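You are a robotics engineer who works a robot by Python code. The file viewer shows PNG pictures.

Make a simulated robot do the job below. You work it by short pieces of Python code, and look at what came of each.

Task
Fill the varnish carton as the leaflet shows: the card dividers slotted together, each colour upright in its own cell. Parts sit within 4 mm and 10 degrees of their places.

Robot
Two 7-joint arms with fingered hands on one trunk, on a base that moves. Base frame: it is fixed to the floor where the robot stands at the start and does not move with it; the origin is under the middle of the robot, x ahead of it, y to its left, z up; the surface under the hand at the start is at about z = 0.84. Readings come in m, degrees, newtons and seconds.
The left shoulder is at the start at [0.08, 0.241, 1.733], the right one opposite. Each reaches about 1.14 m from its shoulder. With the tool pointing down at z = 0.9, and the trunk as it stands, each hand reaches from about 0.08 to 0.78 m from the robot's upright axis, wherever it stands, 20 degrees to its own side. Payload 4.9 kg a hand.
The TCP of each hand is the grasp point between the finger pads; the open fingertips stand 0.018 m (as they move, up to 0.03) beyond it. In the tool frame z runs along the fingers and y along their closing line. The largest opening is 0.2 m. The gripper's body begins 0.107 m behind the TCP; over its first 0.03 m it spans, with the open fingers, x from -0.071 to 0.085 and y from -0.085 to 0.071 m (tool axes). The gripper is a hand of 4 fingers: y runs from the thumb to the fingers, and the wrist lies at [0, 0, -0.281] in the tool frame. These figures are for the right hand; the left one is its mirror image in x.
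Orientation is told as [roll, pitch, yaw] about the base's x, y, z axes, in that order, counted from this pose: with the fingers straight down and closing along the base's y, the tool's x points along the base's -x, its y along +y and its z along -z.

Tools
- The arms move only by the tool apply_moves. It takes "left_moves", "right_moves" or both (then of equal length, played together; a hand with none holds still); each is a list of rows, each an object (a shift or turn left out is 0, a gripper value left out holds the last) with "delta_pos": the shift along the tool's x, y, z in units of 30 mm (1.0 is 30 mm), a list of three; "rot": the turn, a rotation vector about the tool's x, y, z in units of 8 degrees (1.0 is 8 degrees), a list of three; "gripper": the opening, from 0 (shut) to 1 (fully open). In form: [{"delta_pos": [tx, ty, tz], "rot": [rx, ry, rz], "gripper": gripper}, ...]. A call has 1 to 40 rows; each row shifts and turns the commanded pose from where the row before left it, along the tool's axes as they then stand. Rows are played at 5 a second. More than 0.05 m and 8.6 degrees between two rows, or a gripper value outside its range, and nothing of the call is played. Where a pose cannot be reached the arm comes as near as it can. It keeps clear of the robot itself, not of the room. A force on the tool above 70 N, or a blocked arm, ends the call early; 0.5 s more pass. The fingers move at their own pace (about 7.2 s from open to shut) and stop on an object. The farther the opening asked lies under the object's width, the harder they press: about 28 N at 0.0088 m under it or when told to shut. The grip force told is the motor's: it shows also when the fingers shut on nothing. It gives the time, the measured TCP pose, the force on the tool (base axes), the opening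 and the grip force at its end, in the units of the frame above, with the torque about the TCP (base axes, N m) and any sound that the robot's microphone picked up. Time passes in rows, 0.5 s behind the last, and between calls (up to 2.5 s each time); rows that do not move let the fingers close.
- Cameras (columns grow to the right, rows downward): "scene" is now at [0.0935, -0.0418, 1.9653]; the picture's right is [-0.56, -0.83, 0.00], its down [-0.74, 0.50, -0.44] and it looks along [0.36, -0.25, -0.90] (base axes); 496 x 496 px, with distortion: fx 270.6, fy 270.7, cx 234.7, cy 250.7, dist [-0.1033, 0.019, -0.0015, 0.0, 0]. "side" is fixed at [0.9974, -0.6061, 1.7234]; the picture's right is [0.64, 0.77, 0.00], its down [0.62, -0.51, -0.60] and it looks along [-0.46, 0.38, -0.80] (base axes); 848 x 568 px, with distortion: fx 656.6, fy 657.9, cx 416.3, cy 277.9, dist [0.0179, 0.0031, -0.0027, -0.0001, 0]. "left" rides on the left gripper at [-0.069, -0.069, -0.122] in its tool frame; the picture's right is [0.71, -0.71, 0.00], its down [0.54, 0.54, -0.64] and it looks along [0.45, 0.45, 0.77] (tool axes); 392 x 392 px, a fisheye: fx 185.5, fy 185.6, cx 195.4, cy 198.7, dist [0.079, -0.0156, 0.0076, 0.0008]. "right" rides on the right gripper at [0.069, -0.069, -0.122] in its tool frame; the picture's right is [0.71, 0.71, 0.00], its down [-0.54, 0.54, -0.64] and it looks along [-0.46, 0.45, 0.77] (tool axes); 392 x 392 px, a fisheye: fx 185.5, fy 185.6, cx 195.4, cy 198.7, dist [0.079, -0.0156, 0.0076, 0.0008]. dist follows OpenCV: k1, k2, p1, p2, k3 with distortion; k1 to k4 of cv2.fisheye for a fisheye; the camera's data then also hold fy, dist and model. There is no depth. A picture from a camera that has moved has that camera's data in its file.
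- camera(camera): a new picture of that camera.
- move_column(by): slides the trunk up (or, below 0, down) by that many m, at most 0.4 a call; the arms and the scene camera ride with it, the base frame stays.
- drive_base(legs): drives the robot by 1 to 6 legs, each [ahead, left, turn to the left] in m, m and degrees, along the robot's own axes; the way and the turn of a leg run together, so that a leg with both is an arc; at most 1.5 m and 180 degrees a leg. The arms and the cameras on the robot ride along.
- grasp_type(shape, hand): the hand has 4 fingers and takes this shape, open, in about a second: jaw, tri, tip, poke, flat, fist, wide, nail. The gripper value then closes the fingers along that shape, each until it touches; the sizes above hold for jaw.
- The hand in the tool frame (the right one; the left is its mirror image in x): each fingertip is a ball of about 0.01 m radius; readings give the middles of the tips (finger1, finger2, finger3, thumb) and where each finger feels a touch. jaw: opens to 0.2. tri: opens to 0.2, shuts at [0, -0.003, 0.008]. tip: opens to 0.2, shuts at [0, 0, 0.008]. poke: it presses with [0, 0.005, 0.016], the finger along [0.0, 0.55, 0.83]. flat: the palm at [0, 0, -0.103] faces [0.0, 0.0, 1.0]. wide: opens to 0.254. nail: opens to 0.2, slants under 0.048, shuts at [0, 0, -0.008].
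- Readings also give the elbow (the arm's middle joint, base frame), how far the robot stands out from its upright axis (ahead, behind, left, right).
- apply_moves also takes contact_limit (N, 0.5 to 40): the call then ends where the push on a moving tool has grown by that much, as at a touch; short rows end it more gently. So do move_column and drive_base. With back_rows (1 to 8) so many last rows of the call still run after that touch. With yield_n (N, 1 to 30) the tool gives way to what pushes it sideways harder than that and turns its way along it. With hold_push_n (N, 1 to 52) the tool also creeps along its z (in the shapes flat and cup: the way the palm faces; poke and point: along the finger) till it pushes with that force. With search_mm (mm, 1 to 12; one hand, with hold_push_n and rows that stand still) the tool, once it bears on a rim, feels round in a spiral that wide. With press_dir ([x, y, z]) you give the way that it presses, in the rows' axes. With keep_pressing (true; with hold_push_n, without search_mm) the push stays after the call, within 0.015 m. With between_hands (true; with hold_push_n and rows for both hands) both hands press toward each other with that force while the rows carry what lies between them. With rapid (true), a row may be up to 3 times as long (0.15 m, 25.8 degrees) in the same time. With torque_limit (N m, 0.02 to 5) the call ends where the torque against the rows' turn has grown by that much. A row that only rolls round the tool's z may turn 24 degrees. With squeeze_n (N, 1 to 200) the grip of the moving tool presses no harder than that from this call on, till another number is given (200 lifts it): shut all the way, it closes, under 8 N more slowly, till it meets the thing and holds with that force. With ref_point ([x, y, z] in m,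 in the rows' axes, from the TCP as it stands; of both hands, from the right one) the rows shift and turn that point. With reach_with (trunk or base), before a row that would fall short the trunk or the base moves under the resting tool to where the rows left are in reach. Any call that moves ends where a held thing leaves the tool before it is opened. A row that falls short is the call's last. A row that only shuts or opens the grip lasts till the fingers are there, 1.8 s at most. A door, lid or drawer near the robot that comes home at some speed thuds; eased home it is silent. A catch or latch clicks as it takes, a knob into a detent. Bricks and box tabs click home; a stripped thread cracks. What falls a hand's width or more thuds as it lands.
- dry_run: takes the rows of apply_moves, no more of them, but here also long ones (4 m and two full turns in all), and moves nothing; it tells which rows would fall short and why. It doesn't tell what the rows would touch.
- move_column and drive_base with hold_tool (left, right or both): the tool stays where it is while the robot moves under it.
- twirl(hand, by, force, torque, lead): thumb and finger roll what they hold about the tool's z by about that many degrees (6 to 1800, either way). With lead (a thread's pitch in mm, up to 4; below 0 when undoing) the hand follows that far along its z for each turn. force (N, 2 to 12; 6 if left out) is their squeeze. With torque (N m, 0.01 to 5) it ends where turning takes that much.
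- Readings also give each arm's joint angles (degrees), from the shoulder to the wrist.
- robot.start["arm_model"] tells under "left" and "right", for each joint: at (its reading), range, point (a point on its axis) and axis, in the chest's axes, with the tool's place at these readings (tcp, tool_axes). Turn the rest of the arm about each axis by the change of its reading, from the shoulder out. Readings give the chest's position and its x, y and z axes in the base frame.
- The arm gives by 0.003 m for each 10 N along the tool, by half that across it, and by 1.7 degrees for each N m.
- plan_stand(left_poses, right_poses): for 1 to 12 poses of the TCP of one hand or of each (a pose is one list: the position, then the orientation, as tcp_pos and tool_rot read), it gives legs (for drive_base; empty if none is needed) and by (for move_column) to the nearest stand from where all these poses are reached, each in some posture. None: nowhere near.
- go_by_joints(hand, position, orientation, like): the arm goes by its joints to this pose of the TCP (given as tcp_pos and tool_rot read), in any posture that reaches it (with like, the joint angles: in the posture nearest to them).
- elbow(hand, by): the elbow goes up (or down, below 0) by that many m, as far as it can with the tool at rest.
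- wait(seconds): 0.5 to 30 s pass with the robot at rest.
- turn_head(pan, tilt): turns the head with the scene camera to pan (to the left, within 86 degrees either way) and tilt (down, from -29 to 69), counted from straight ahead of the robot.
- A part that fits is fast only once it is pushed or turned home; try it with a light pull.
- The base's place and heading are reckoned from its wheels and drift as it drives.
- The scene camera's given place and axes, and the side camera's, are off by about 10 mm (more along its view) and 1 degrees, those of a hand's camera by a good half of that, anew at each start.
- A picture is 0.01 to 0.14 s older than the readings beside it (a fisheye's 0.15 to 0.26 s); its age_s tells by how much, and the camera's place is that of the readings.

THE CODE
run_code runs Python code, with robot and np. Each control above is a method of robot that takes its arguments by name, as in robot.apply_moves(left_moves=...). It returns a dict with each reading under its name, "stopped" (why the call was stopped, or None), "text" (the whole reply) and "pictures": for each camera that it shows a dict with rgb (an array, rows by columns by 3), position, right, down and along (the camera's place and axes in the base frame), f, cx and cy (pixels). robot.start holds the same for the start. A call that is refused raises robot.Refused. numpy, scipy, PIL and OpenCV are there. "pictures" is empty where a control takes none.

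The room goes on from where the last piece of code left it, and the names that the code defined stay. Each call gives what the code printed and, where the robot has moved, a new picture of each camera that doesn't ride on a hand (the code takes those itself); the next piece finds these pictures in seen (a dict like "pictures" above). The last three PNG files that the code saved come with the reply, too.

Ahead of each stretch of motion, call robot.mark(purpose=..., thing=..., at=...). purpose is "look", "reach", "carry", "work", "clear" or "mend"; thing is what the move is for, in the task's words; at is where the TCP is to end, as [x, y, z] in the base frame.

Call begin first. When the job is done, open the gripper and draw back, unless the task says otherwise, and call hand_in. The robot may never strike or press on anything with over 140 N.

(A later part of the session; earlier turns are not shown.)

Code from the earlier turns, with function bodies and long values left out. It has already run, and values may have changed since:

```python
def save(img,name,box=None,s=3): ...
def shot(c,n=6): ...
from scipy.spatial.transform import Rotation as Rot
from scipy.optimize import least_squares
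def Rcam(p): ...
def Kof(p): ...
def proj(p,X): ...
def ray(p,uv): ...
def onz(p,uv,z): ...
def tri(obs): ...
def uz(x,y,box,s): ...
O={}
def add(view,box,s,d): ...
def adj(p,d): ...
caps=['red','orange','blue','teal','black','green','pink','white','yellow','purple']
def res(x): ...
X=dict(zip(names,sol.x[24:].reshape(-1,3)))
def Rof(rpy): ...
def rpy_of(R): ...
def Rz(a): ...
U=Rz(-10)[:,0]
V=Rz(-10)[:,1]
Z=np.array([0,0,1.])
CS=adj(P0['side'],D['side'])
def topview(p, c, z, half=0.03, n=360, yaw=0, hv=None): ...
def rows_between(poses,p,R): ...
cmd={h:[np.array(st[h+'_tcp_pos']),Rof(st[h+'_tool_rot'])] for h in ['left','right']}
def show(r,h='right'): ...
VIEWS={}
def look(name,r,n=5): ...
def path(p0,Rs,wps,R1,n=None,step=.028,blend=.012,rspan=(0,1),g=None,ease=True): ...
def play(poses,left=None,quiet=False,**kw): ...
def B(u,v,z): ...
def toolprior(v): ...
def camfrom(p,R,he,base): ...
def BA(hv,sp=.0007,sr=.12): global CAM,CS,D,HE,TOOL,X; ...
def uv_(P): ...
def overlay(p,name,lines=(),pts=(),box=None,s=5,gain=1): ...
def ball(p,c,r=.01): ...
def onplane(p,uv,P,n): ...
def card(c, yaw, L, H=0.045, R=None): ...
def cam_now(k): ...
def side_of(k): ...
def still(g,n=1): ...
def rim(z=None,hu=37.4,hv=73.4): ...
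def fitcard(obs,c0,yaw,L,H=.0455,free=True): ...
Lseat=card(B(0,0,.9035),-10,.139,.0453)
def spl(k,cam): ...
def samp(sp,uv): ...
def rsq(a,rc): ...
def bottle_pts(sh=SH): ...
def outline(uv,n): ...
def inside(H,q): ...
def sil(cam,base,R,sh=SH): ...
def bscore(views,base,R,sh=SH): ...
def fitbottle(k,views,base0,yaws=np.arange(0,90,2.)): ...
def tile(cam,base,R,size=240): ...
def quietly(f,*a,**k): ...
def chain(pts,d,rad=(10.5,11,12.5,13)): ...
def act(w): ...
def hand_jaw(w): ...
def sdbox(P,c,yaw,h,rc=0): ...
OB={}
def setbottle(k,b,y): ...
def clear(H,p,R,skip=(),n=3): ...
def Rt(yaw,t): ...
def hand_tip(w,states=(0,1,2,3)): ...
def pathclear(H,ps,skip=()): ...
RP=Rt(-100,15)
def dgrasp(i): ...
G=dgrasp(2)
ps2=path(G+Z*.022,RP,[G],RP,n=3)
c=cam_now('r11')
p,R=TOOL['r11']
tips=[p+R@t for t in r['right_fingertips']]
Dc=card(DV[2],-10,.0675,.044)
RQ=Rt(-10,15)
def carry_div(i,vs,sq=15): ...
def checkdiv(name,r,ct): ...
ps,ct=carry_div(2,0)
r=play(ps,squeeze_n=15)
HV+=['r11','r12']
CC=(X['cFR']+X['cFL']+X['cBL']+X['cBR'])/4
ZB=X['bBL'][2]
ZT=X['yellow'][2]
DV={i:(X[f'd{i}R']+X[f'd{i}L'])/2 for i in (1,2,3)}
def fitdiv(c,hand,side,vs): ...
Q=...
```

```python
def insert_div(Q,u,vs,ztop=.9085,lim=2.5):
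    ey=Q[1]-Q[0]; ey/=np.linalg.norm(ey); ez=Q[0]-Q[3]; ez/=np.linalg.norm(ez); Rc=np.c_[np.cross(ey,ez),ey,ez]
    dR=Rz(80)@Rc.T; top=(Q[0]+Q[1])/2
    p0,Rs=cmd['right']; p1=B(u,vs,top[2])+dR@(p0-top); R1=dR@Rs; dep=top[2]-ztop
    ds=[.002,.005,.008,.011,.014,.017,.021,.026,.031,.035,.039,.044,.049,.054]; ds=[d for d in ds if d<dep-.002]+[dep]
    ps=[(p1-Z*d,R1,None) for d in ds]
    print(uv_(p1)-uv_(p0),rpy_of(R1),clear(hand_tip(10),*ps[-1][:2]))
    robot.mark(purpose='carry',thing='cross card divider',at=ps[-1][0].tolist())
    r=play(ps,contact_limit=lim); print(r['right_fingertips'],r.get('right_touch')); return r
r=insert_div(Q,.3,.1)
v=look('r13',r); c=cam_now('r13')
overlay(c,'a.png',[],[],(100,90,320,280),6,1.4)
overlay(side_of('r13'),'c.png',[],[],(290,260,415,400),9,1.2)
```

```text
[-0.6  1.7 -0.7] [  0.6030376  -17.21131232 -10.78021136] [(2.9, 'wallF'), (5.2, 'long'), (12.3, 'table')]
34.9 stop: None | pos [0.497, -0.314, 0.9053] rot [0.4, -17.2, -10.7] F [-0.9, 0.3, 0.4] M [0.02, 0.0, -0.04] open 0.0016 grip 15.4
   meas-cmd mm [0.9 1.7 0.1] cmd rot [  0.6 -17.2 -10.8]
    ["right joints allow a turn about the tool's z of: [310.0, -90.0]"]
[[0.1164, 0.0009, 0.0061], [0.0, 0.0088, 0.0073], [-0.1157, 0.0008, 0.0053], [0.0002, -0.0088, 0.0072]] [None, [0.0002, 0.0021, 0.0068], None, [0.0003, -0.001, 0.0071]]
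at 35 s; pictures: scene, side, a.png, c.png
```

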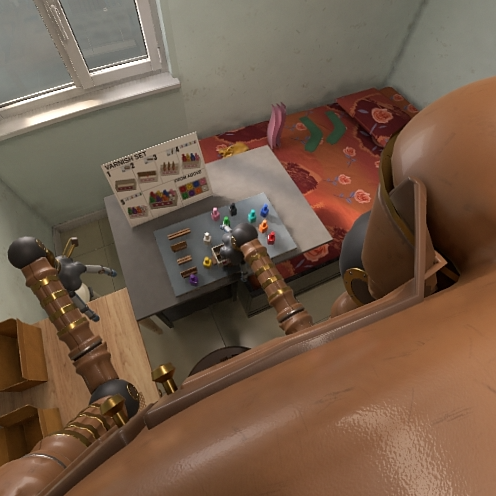

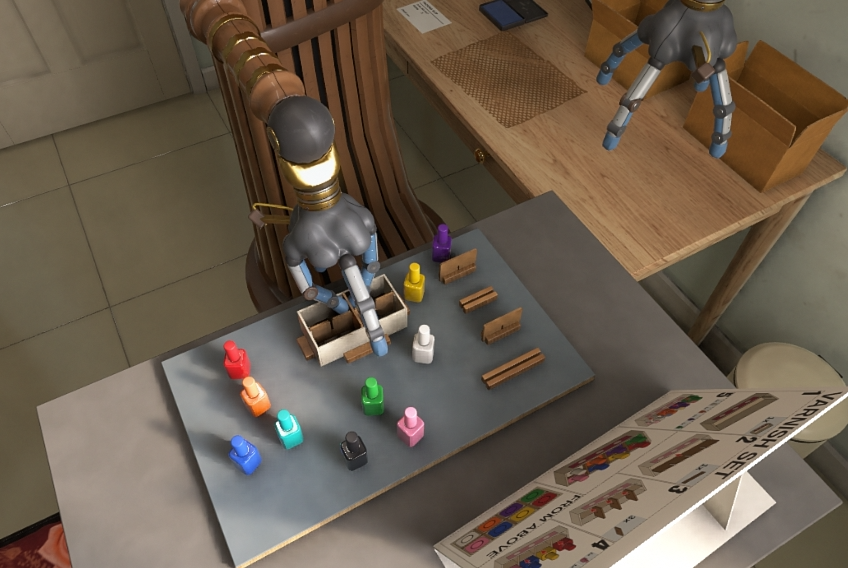

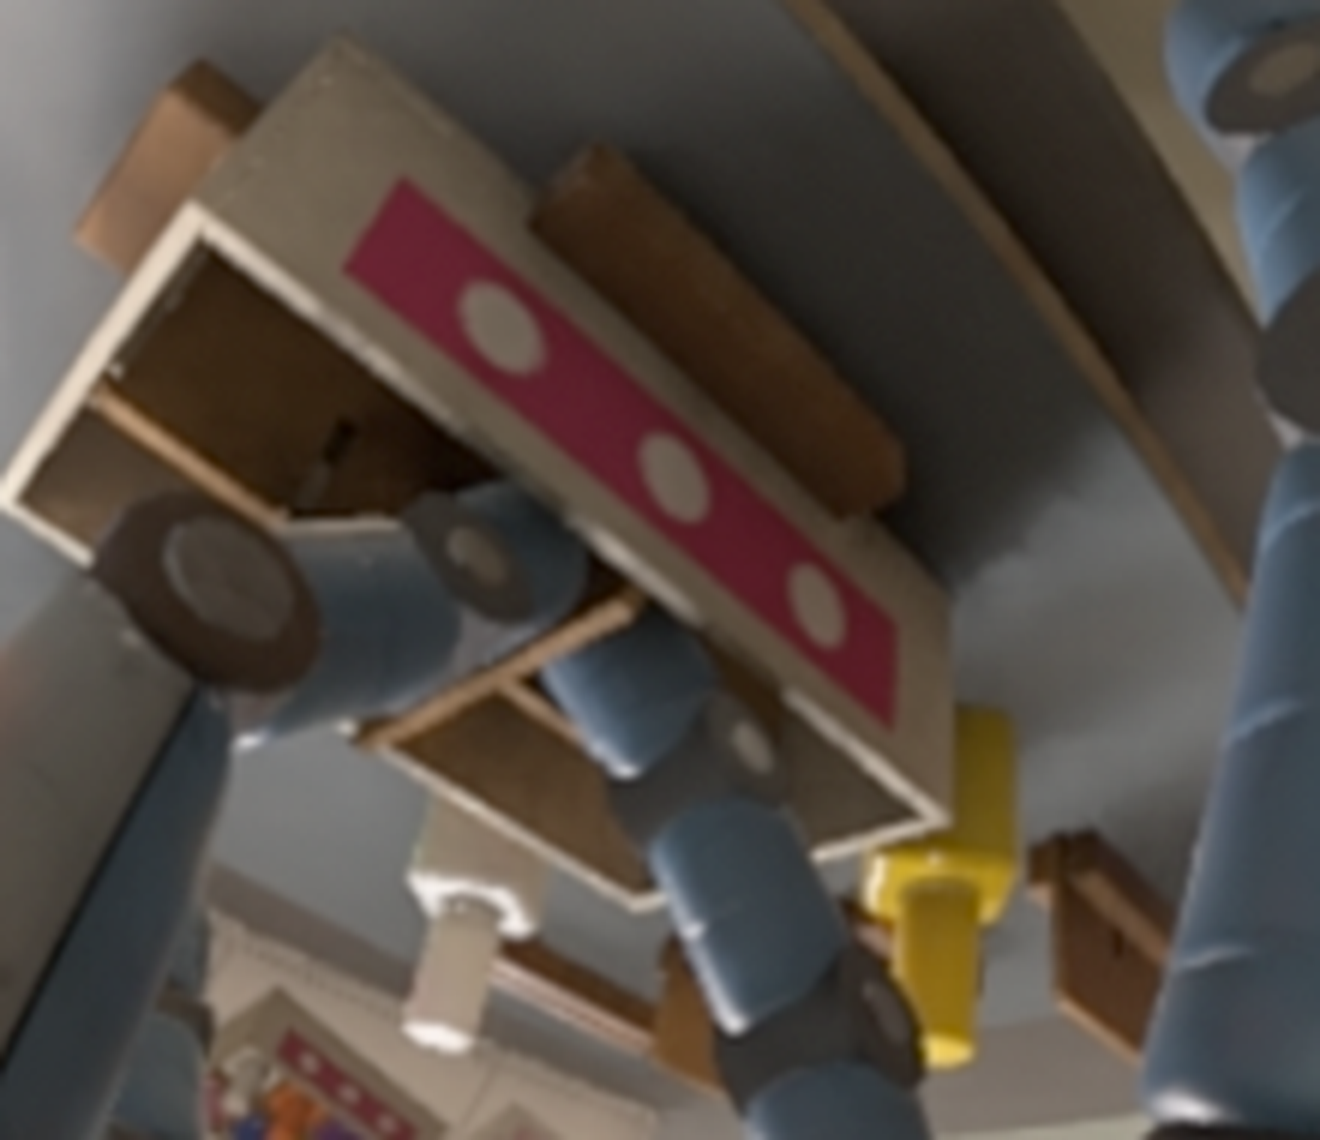

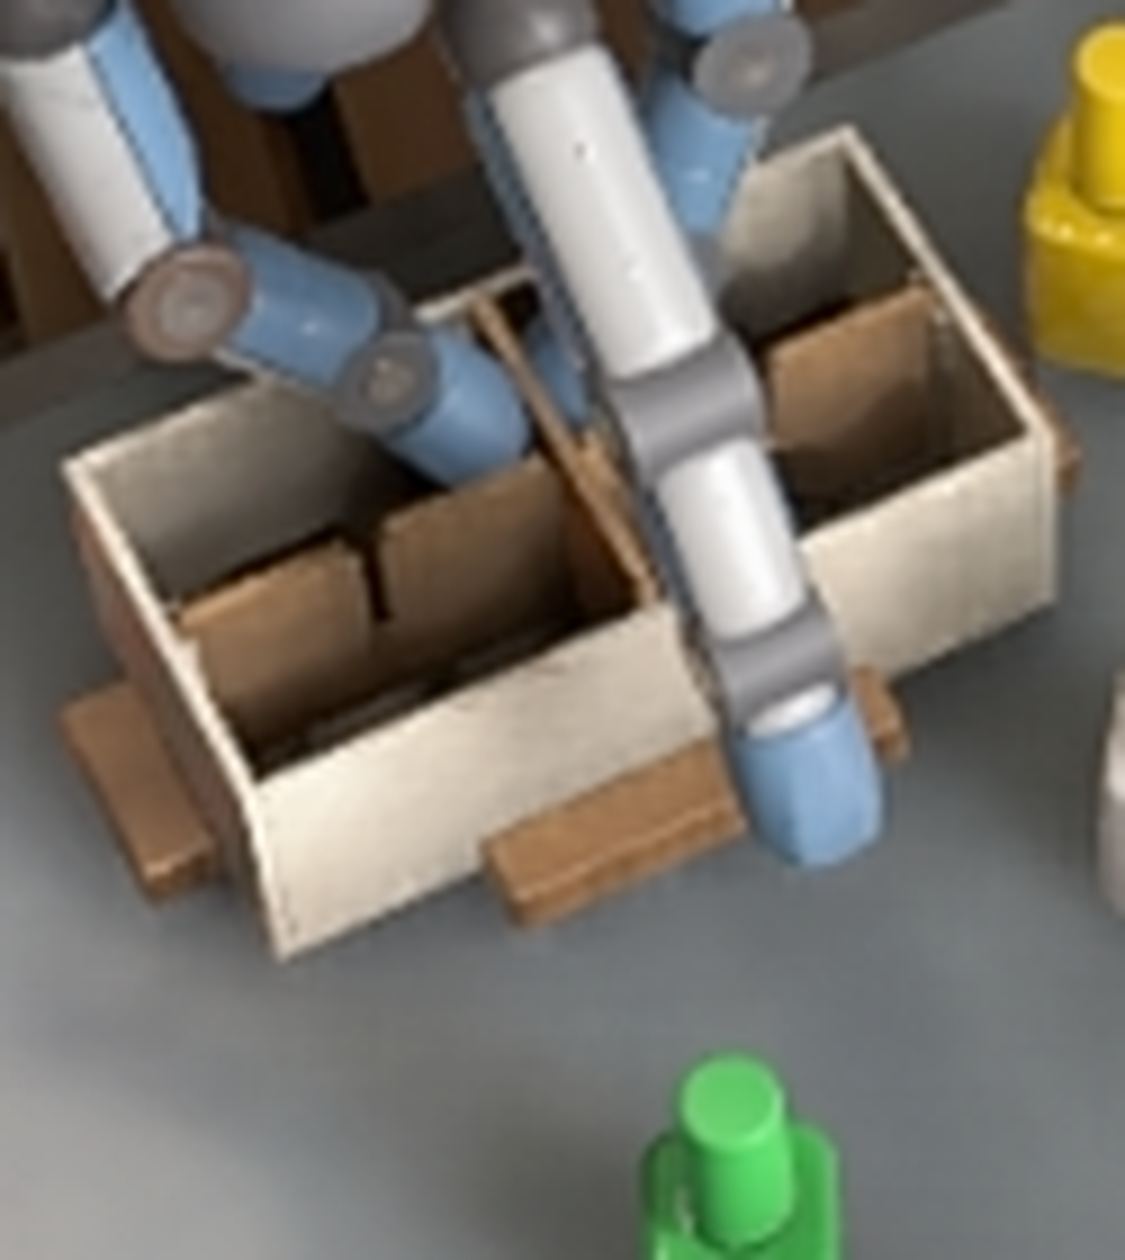

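```python
def dgrasp(i): return DV[i]+V*.017-Z*.005-U*.0005-RP[:,2]*.008
def release_and_reach_div(i,vs_done,w=.07):
    robot.mark(purpose='clear',thing='cross card divider',at=(cmd['right'][0]+Z*.05).tolist())
    r=play(still(w,1),quiet=True)
    OB[f'X{vs_done}']=(B(0,vs_done,.881),-10,(.034,.0015,.0225),0)
    G=dgrasp(i)
    ps=path(*cmd['right'],[cmd['right'][0]+Z*.085,G+Z*.095,G+Z*.022],RP,rspan=(.12,.8),blend=.014)+path(G+Z*.022,RP,[G],RP,n=3)
    cl=pathclear(hand_tip(w*200,(0,1)),ps[1:],[f'D{i}',f'X{vs_done}']); print(len(ps),cl,[clear(hand_tip(w*200,(0,1,2) if j<8 else (0,)),q[0],q[1],[f'D{i}',f'X{vs_done}'],1)[0] for j,q in enumerate(ps)])
    assert cl[0][0]>3
    robot.mark(purpose='reach',thing='cross card divider',at=G.tolist())
    r=play(ps); print(r['right_fingertips'],r.get('right_touch')); return r
r=release_and_reach_div(3,0)
v=look('r14',r); c=cam_now('r14'); p,R=TOOL['r14']
tips=[p+R@t for t in r['right_fingertips']]
overlay(c,'a.png',[card(DV[3],-10,.0675,.044)]+[ball(c,t) for t in tips],tips,(110,100,290,260),7,1.6)
overlay(side_of('r14'),'b.png',[card(B(0,0,.9035),80,.067)[:2],Lseat[:2]],[],(290,260,415,372),10,1.3)
```

```text
["right joints allow a turn about the tool's z of: [310.0, -90.0]"]
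23 ((8.7, 'wallF'), 0) [(4.4, 'wallF'), (8.7, 'wallF'), (23.4, 'wallF'), (47.7, 'wallF'), (67.0, 'wallF'), (69.3, 'long'), (65.0, 'yellow cap'), (49.8, 'purple cap'), (29.1, 'purple cap'), (28.2, 'purple cap'), (49.3, 'purple cap'), (66.7, 'D1'), (78.6, 'yellow cap'), (95.9, 'yellow cap'), (109.1, 'white cap'), (99.9, 'white cap'), (74.3, 'white cap'), (54.5, 'white cap'), (42.6, 'white cap'), (38.3, 'white cap'), (32.1, 'white cap'), (24.0, 'white cap'), (18.1, 'white cap')]
41.6 stop: None | pos [0.6673, -0.1286, 0.9027] rot [0.1, -15.3, -99.8] F [0.8, -1.0, 1.0] M [0.01, 0.0, 0.05] open 0.0139 grip 0.0
   meas-cmd mm [1.1 0.4 0.2] cmd rot [   0.  -15. -100.]
    ["right joints allow a turn about the tool's z of: [150.0, -220.0]"]
[[0.1469, 0.0003, -0.0132], [-0.0006, 0.0163, 0.0083], [-0.1463, 0.0001, -0.0142], [-0.0001, -0.017, 0.0079]] None
at 42 s; pictures: scene, side, a.png, b.png
```

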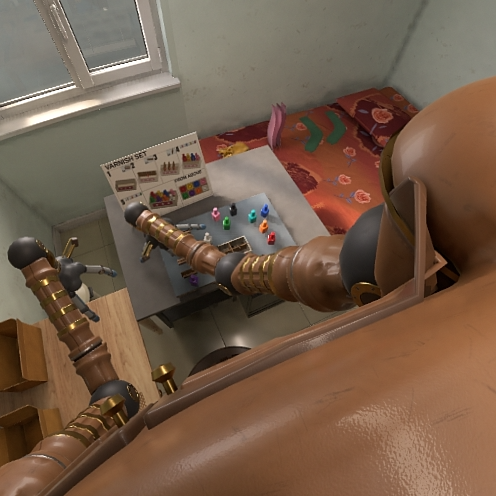

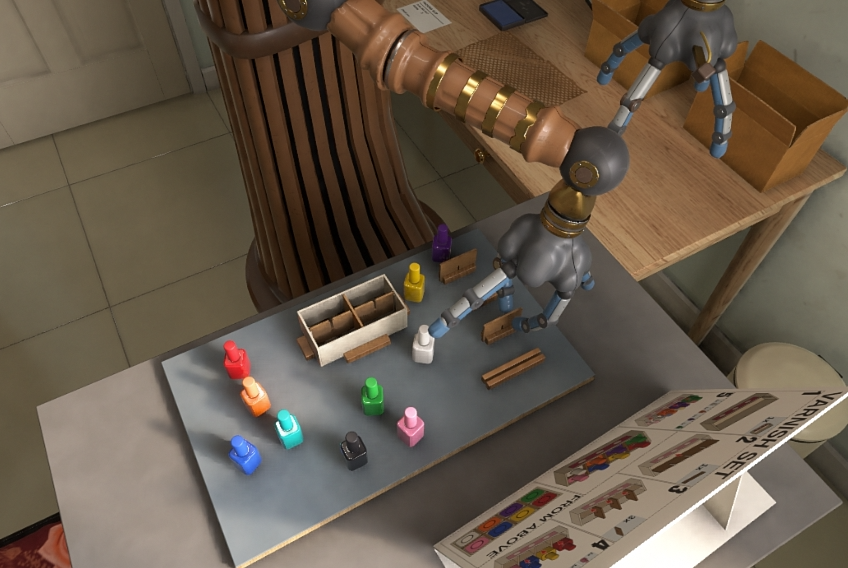

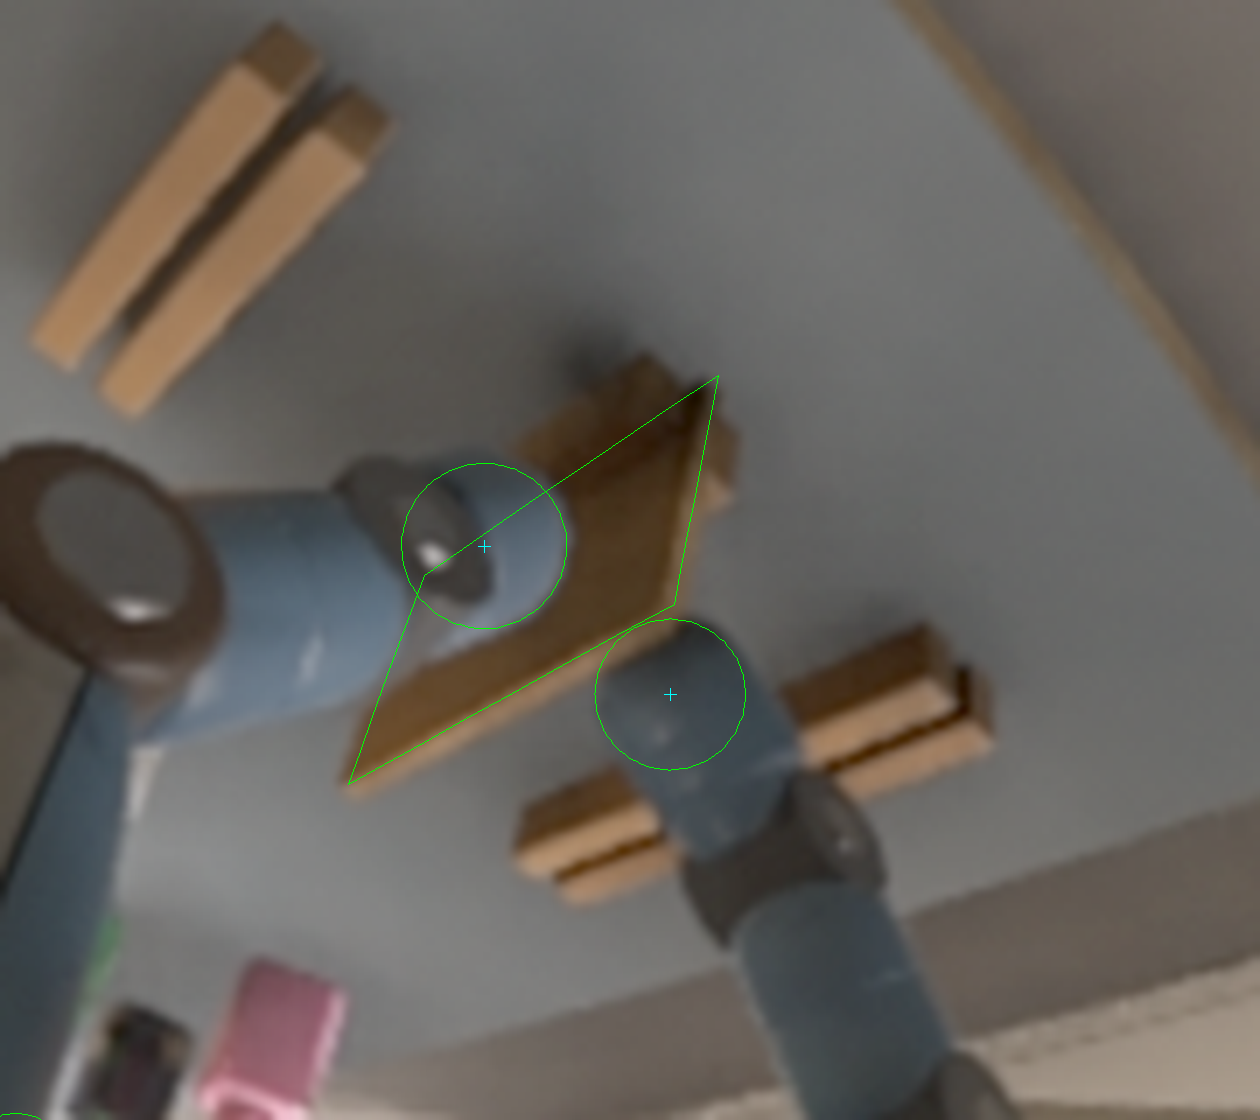

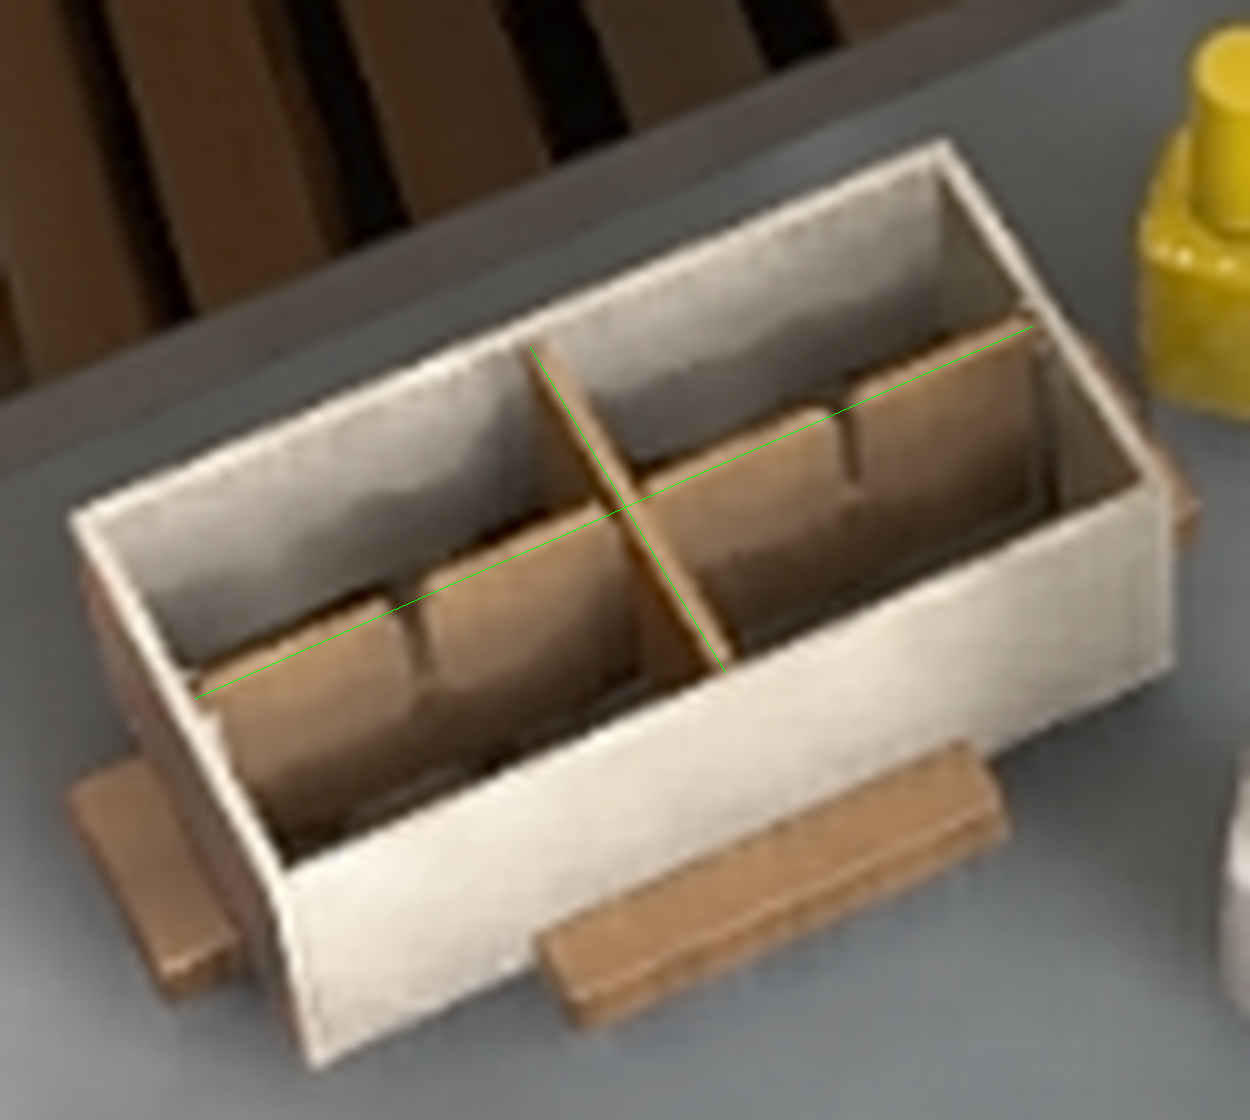

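```python
ps,ct=carry_div(3,-35.7+.8)
r=play(ps,squeeze_n=15); print(r['right_fingertips'],r.get('right_touch'))
checkdiv('r15',r,ct)
```

```text
20 ((7.1, 'wallB'), 18)
47.6 stop: None | pos [0.49, -0.352, 0.9616] rot [-0.1, -15.1, -10.1] F [0.7, -0.5, 0.8] M [0.01, 0.03, -0.02] open 0.0 grip 15.2
   meas-cmd mm [-0.5 -0.3  0.4] cmd rot [  0. -15. -10.]
    ["right joints allow a turn about the tool's z of: [280.0, -80.0]"]
[[0.1156, -0.0003, 0.006], [-0.0001, 0.0083, 0.0071], [-0.1151, 0.0004, 0.0063], [-0.0009, -0.0072, 0.0062]] [None, [-0.0001, 0.0024, 0.0069], None, [-0.0001, -0.0013, 0.0067]]
[-18.9 -36.9 961.3] [-19.1 -36.1 961.2] [ -0.16245875 -15.07206315 -10.04954371]
at 48 s; pictures: scene, side, a.png, b.png, c.png
```

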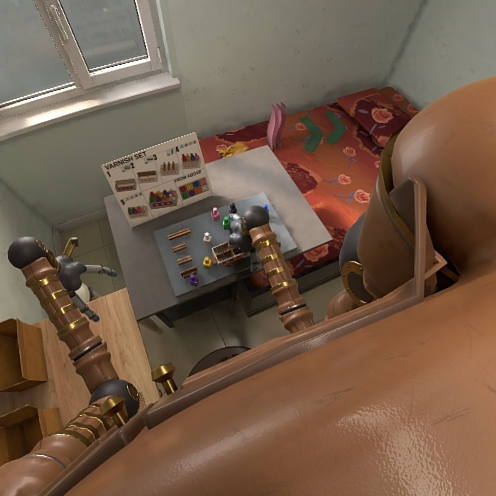

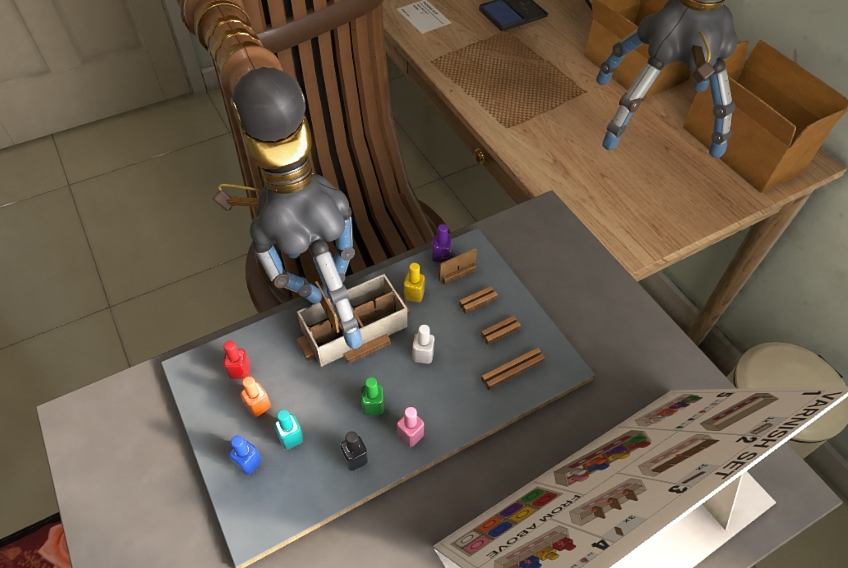

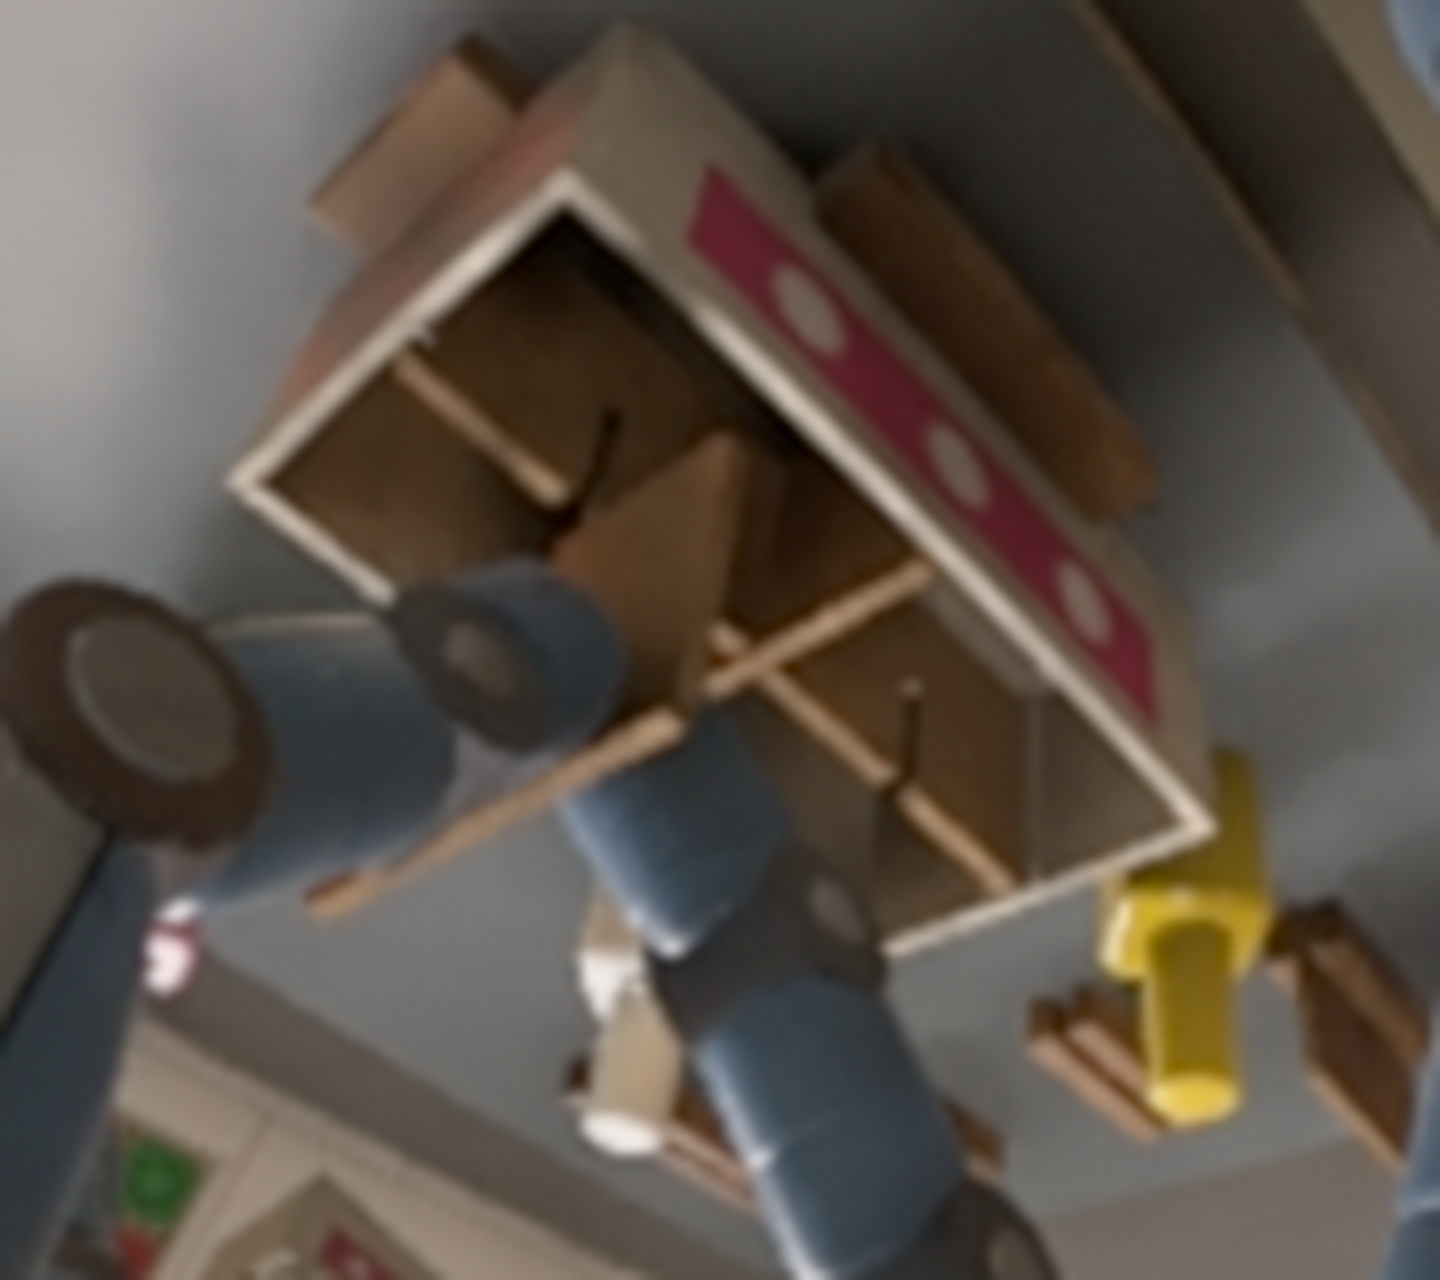

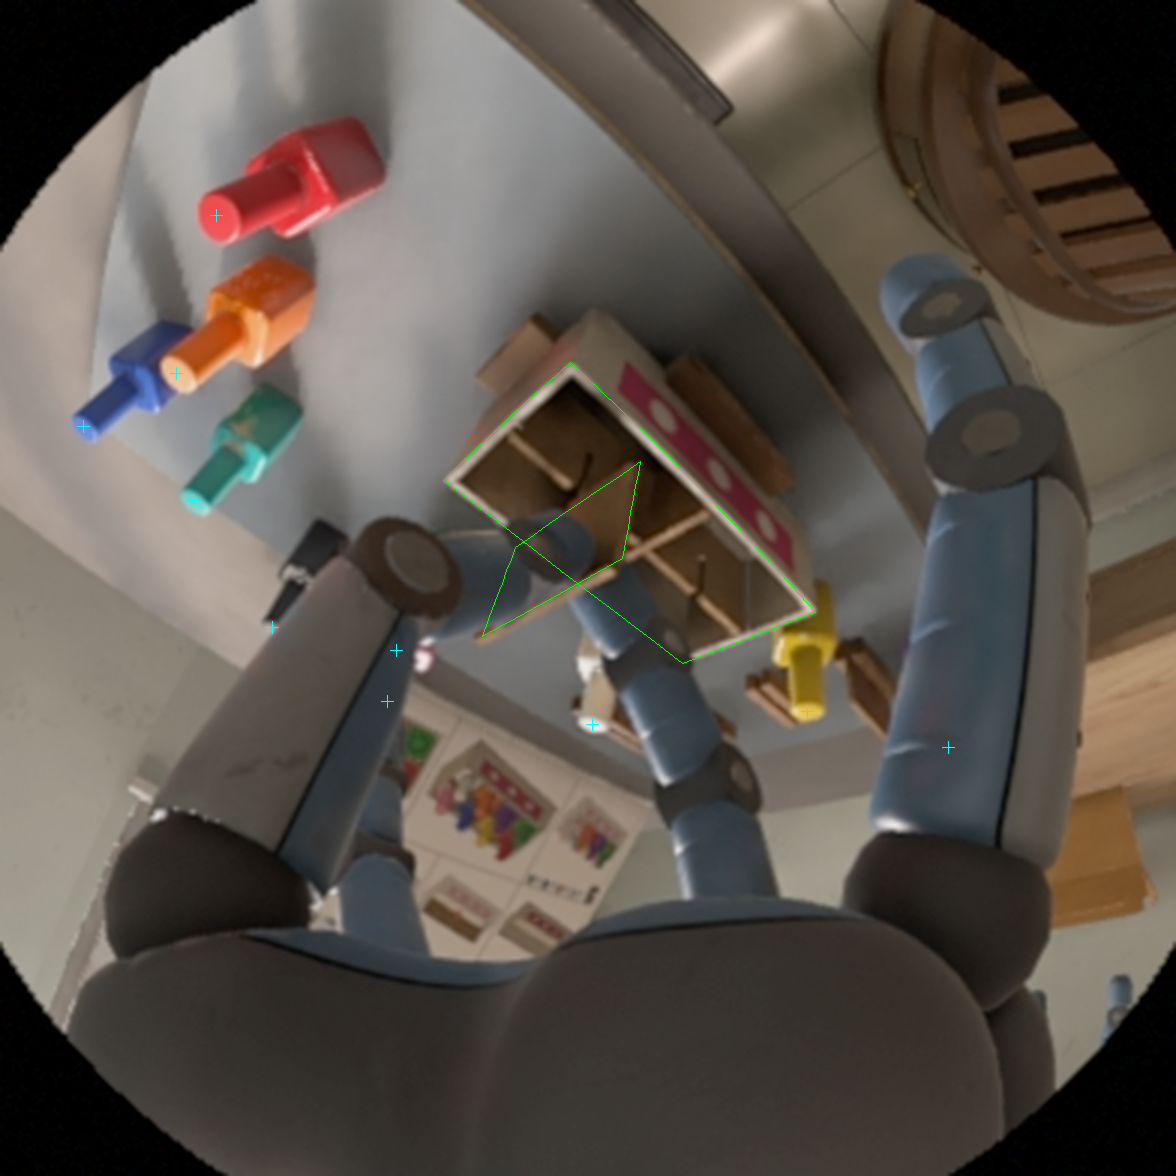

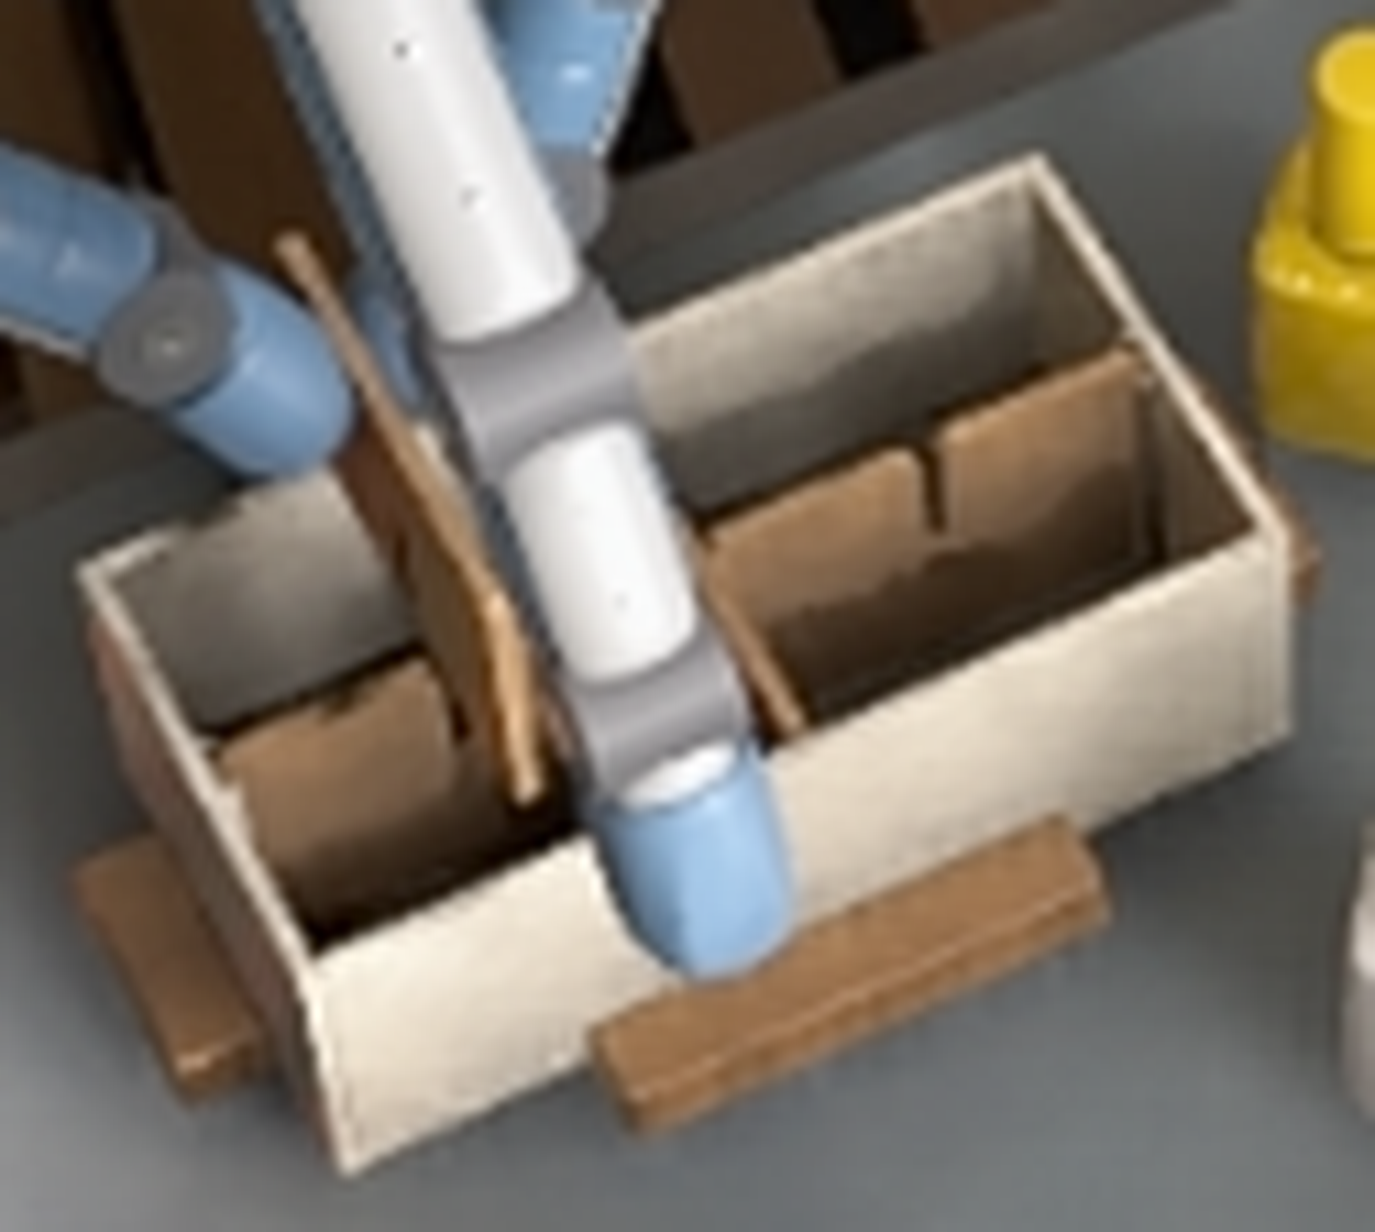

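```python
def localize(k):
    p0,Rp=toolprior(VIEWS[k]); ks=[n for n in O if k in O[n] and n in X]
    def f(x):
        c=camfrom(p0+x[:3],Rot.from_rotvec(x[3:]).as_matrix()@Rp,HE,VIEWS[k]['p'])
        return np.r_[((proj(c,[X[n] for n in ks])-[O[n][k] for n in ks])/.35).ravel(),x[:3]/.0008,x[3:]/np.radians(.12)]
    s=least_squares(f,np.zeros(6),x_scale=.01,loss='soft_l1'); x=s.x
    TOOL[k]=(p0+x[:3],Rot.from_rotvec(x[3:]).as_matrix()@Rp); CAM[k]=camfrom(*TOOL[k],HE,VIEWS[k]['p'])
    print('loc',(x[:3]*1e3).round(1),(s.fun[:-6]*.35).round(1),uv_(TOOL[k][0]),uv_(cmd['right'][0])); return CAM[k]
add('r15',(120,100),8,dict(cBR=(226,483),cFL=(1220,829),cFR=(567,168),yellow=(1195,1097),white=(622,1132)))
add('r15',(0,0),3,dict(red=(218,218),orange=(177,375),blue=(85,428),teal=(196,500)))
c=localize('r15')
Q=fitdiv(c,[((0,1,0),(675,722)),((0,-1,0),(315,912)),((0,1,1),(737,435))],[((0,1,0),(285,237)),((0,-1,0),(494,605)),((0,-1,1),(530,798))],-35.7)
print([uv_(onz(c,uz(*q,(120,100),8),CC[2]-.002)) for q in [(560,497),(715,630),(925,572),(888,777),(910,797)]])
print([uv_(onplane(c,uz(*q,(120,100),8),CC,U)) for q in [(615,412),(910,688)]])
print([uv_(onplane(CS,uz(*q,(290,260),11),CC+U*.0013,U)) for q in [(460,735),(937,528)]])
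```

```text
loc [-0.2 -0.4  0.3] [-0.3 -0.1 -0.5  0.4  0.2  0.1  0.1  0.   0.4 -0.   0.  -0.2  0.2 -0.2
 -0.3  0.4 -0.1 -0.1] [-19.1 -37.4 961.7] [-19.1 -36.1 961.2]
res [ 0.1 -0.3 -0.1  0.1 -0.1  0.3 -0.2 -0.4  0.4  0.3 -0.2 -0. ] rot [1.1  0.15 0.  ] L,H 0.06612193197083861 0.045764061635843234
[[ 33.2 -37.8 962.4]
 [-32.9 -37.8 963.7]
 [-33.8 -37.9 917.9]
 [ 32.3 -37.9 916.6]]
[array([  1.4, -39. , 903.6]), array([  1.4,  -7. , 903.6]), array([-30.7,   2.2, 903.6]), array([  0.8,  33.9, 903.6]), array([  0.8,  39.9, 903.6])]
[array([  0. , -35.2, 880.3]), array([ -0. ,  37.1, 881.3])]
[array([  1.3, -36.4, 888.2]), array([  1.3,  36.5, 886.6])]
at 48 s; pictures: none, as the robot has not moved
```

```python
r=insert_div(Q,.3,-35.5,ztop=.911)
v=look('r16',r); c=cam_now('r16')
overlay(c,'a.png',[],[],(100,90,320,280),6,1.4)
overlay(side_of('r16'),'c.png',[],[],(270,260,415,400),8,1.2)
```

```text
[ 0.2  2.3 -0.3] [  0.15635976 -16.10052406 -10.045628  ] [(0.3, 'X0'), (2.2, 'wallR'), (4.6, 'long')]
50.5 stop: stopped in row 12 (right hand): the force on the tool changed by as much as was asked; the commanded pose now lies on the row's line, as far along as the tool got | pos [0.4908, -0.3482, 0.9241] rot [-0.1, -16.1, -10.1] F [-0.9, -0.3, 1.4] M [-0.03, 0.01, 0.02] open 0.0001 grip 14.3
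   meas-cmd mm [-0.2  1.2 15.3] cmd rot [  0.2 -16.1 -10. ]
    ["right joints allow a turn about the tool's z of: [280.0, -80.0]", "stopped in row 12 (right hand): the force on the tool changed by as much as was asked; the commanded pose now lies on the row's line, as far along as the tool got"]
[[0.1156, -0.0003, 0.006], [-0.0001, 0.0083, 0.0071], [-0.1151, 0.0004, 0.0063], [-0.0009, -0.0072, 0.0062]] [None, [-0.0001, 0.002, 0.0079], None, [-0.0007, -0.0009, 0.007]]
at 51 s; pictures: scene, side, a.png, c.png
```

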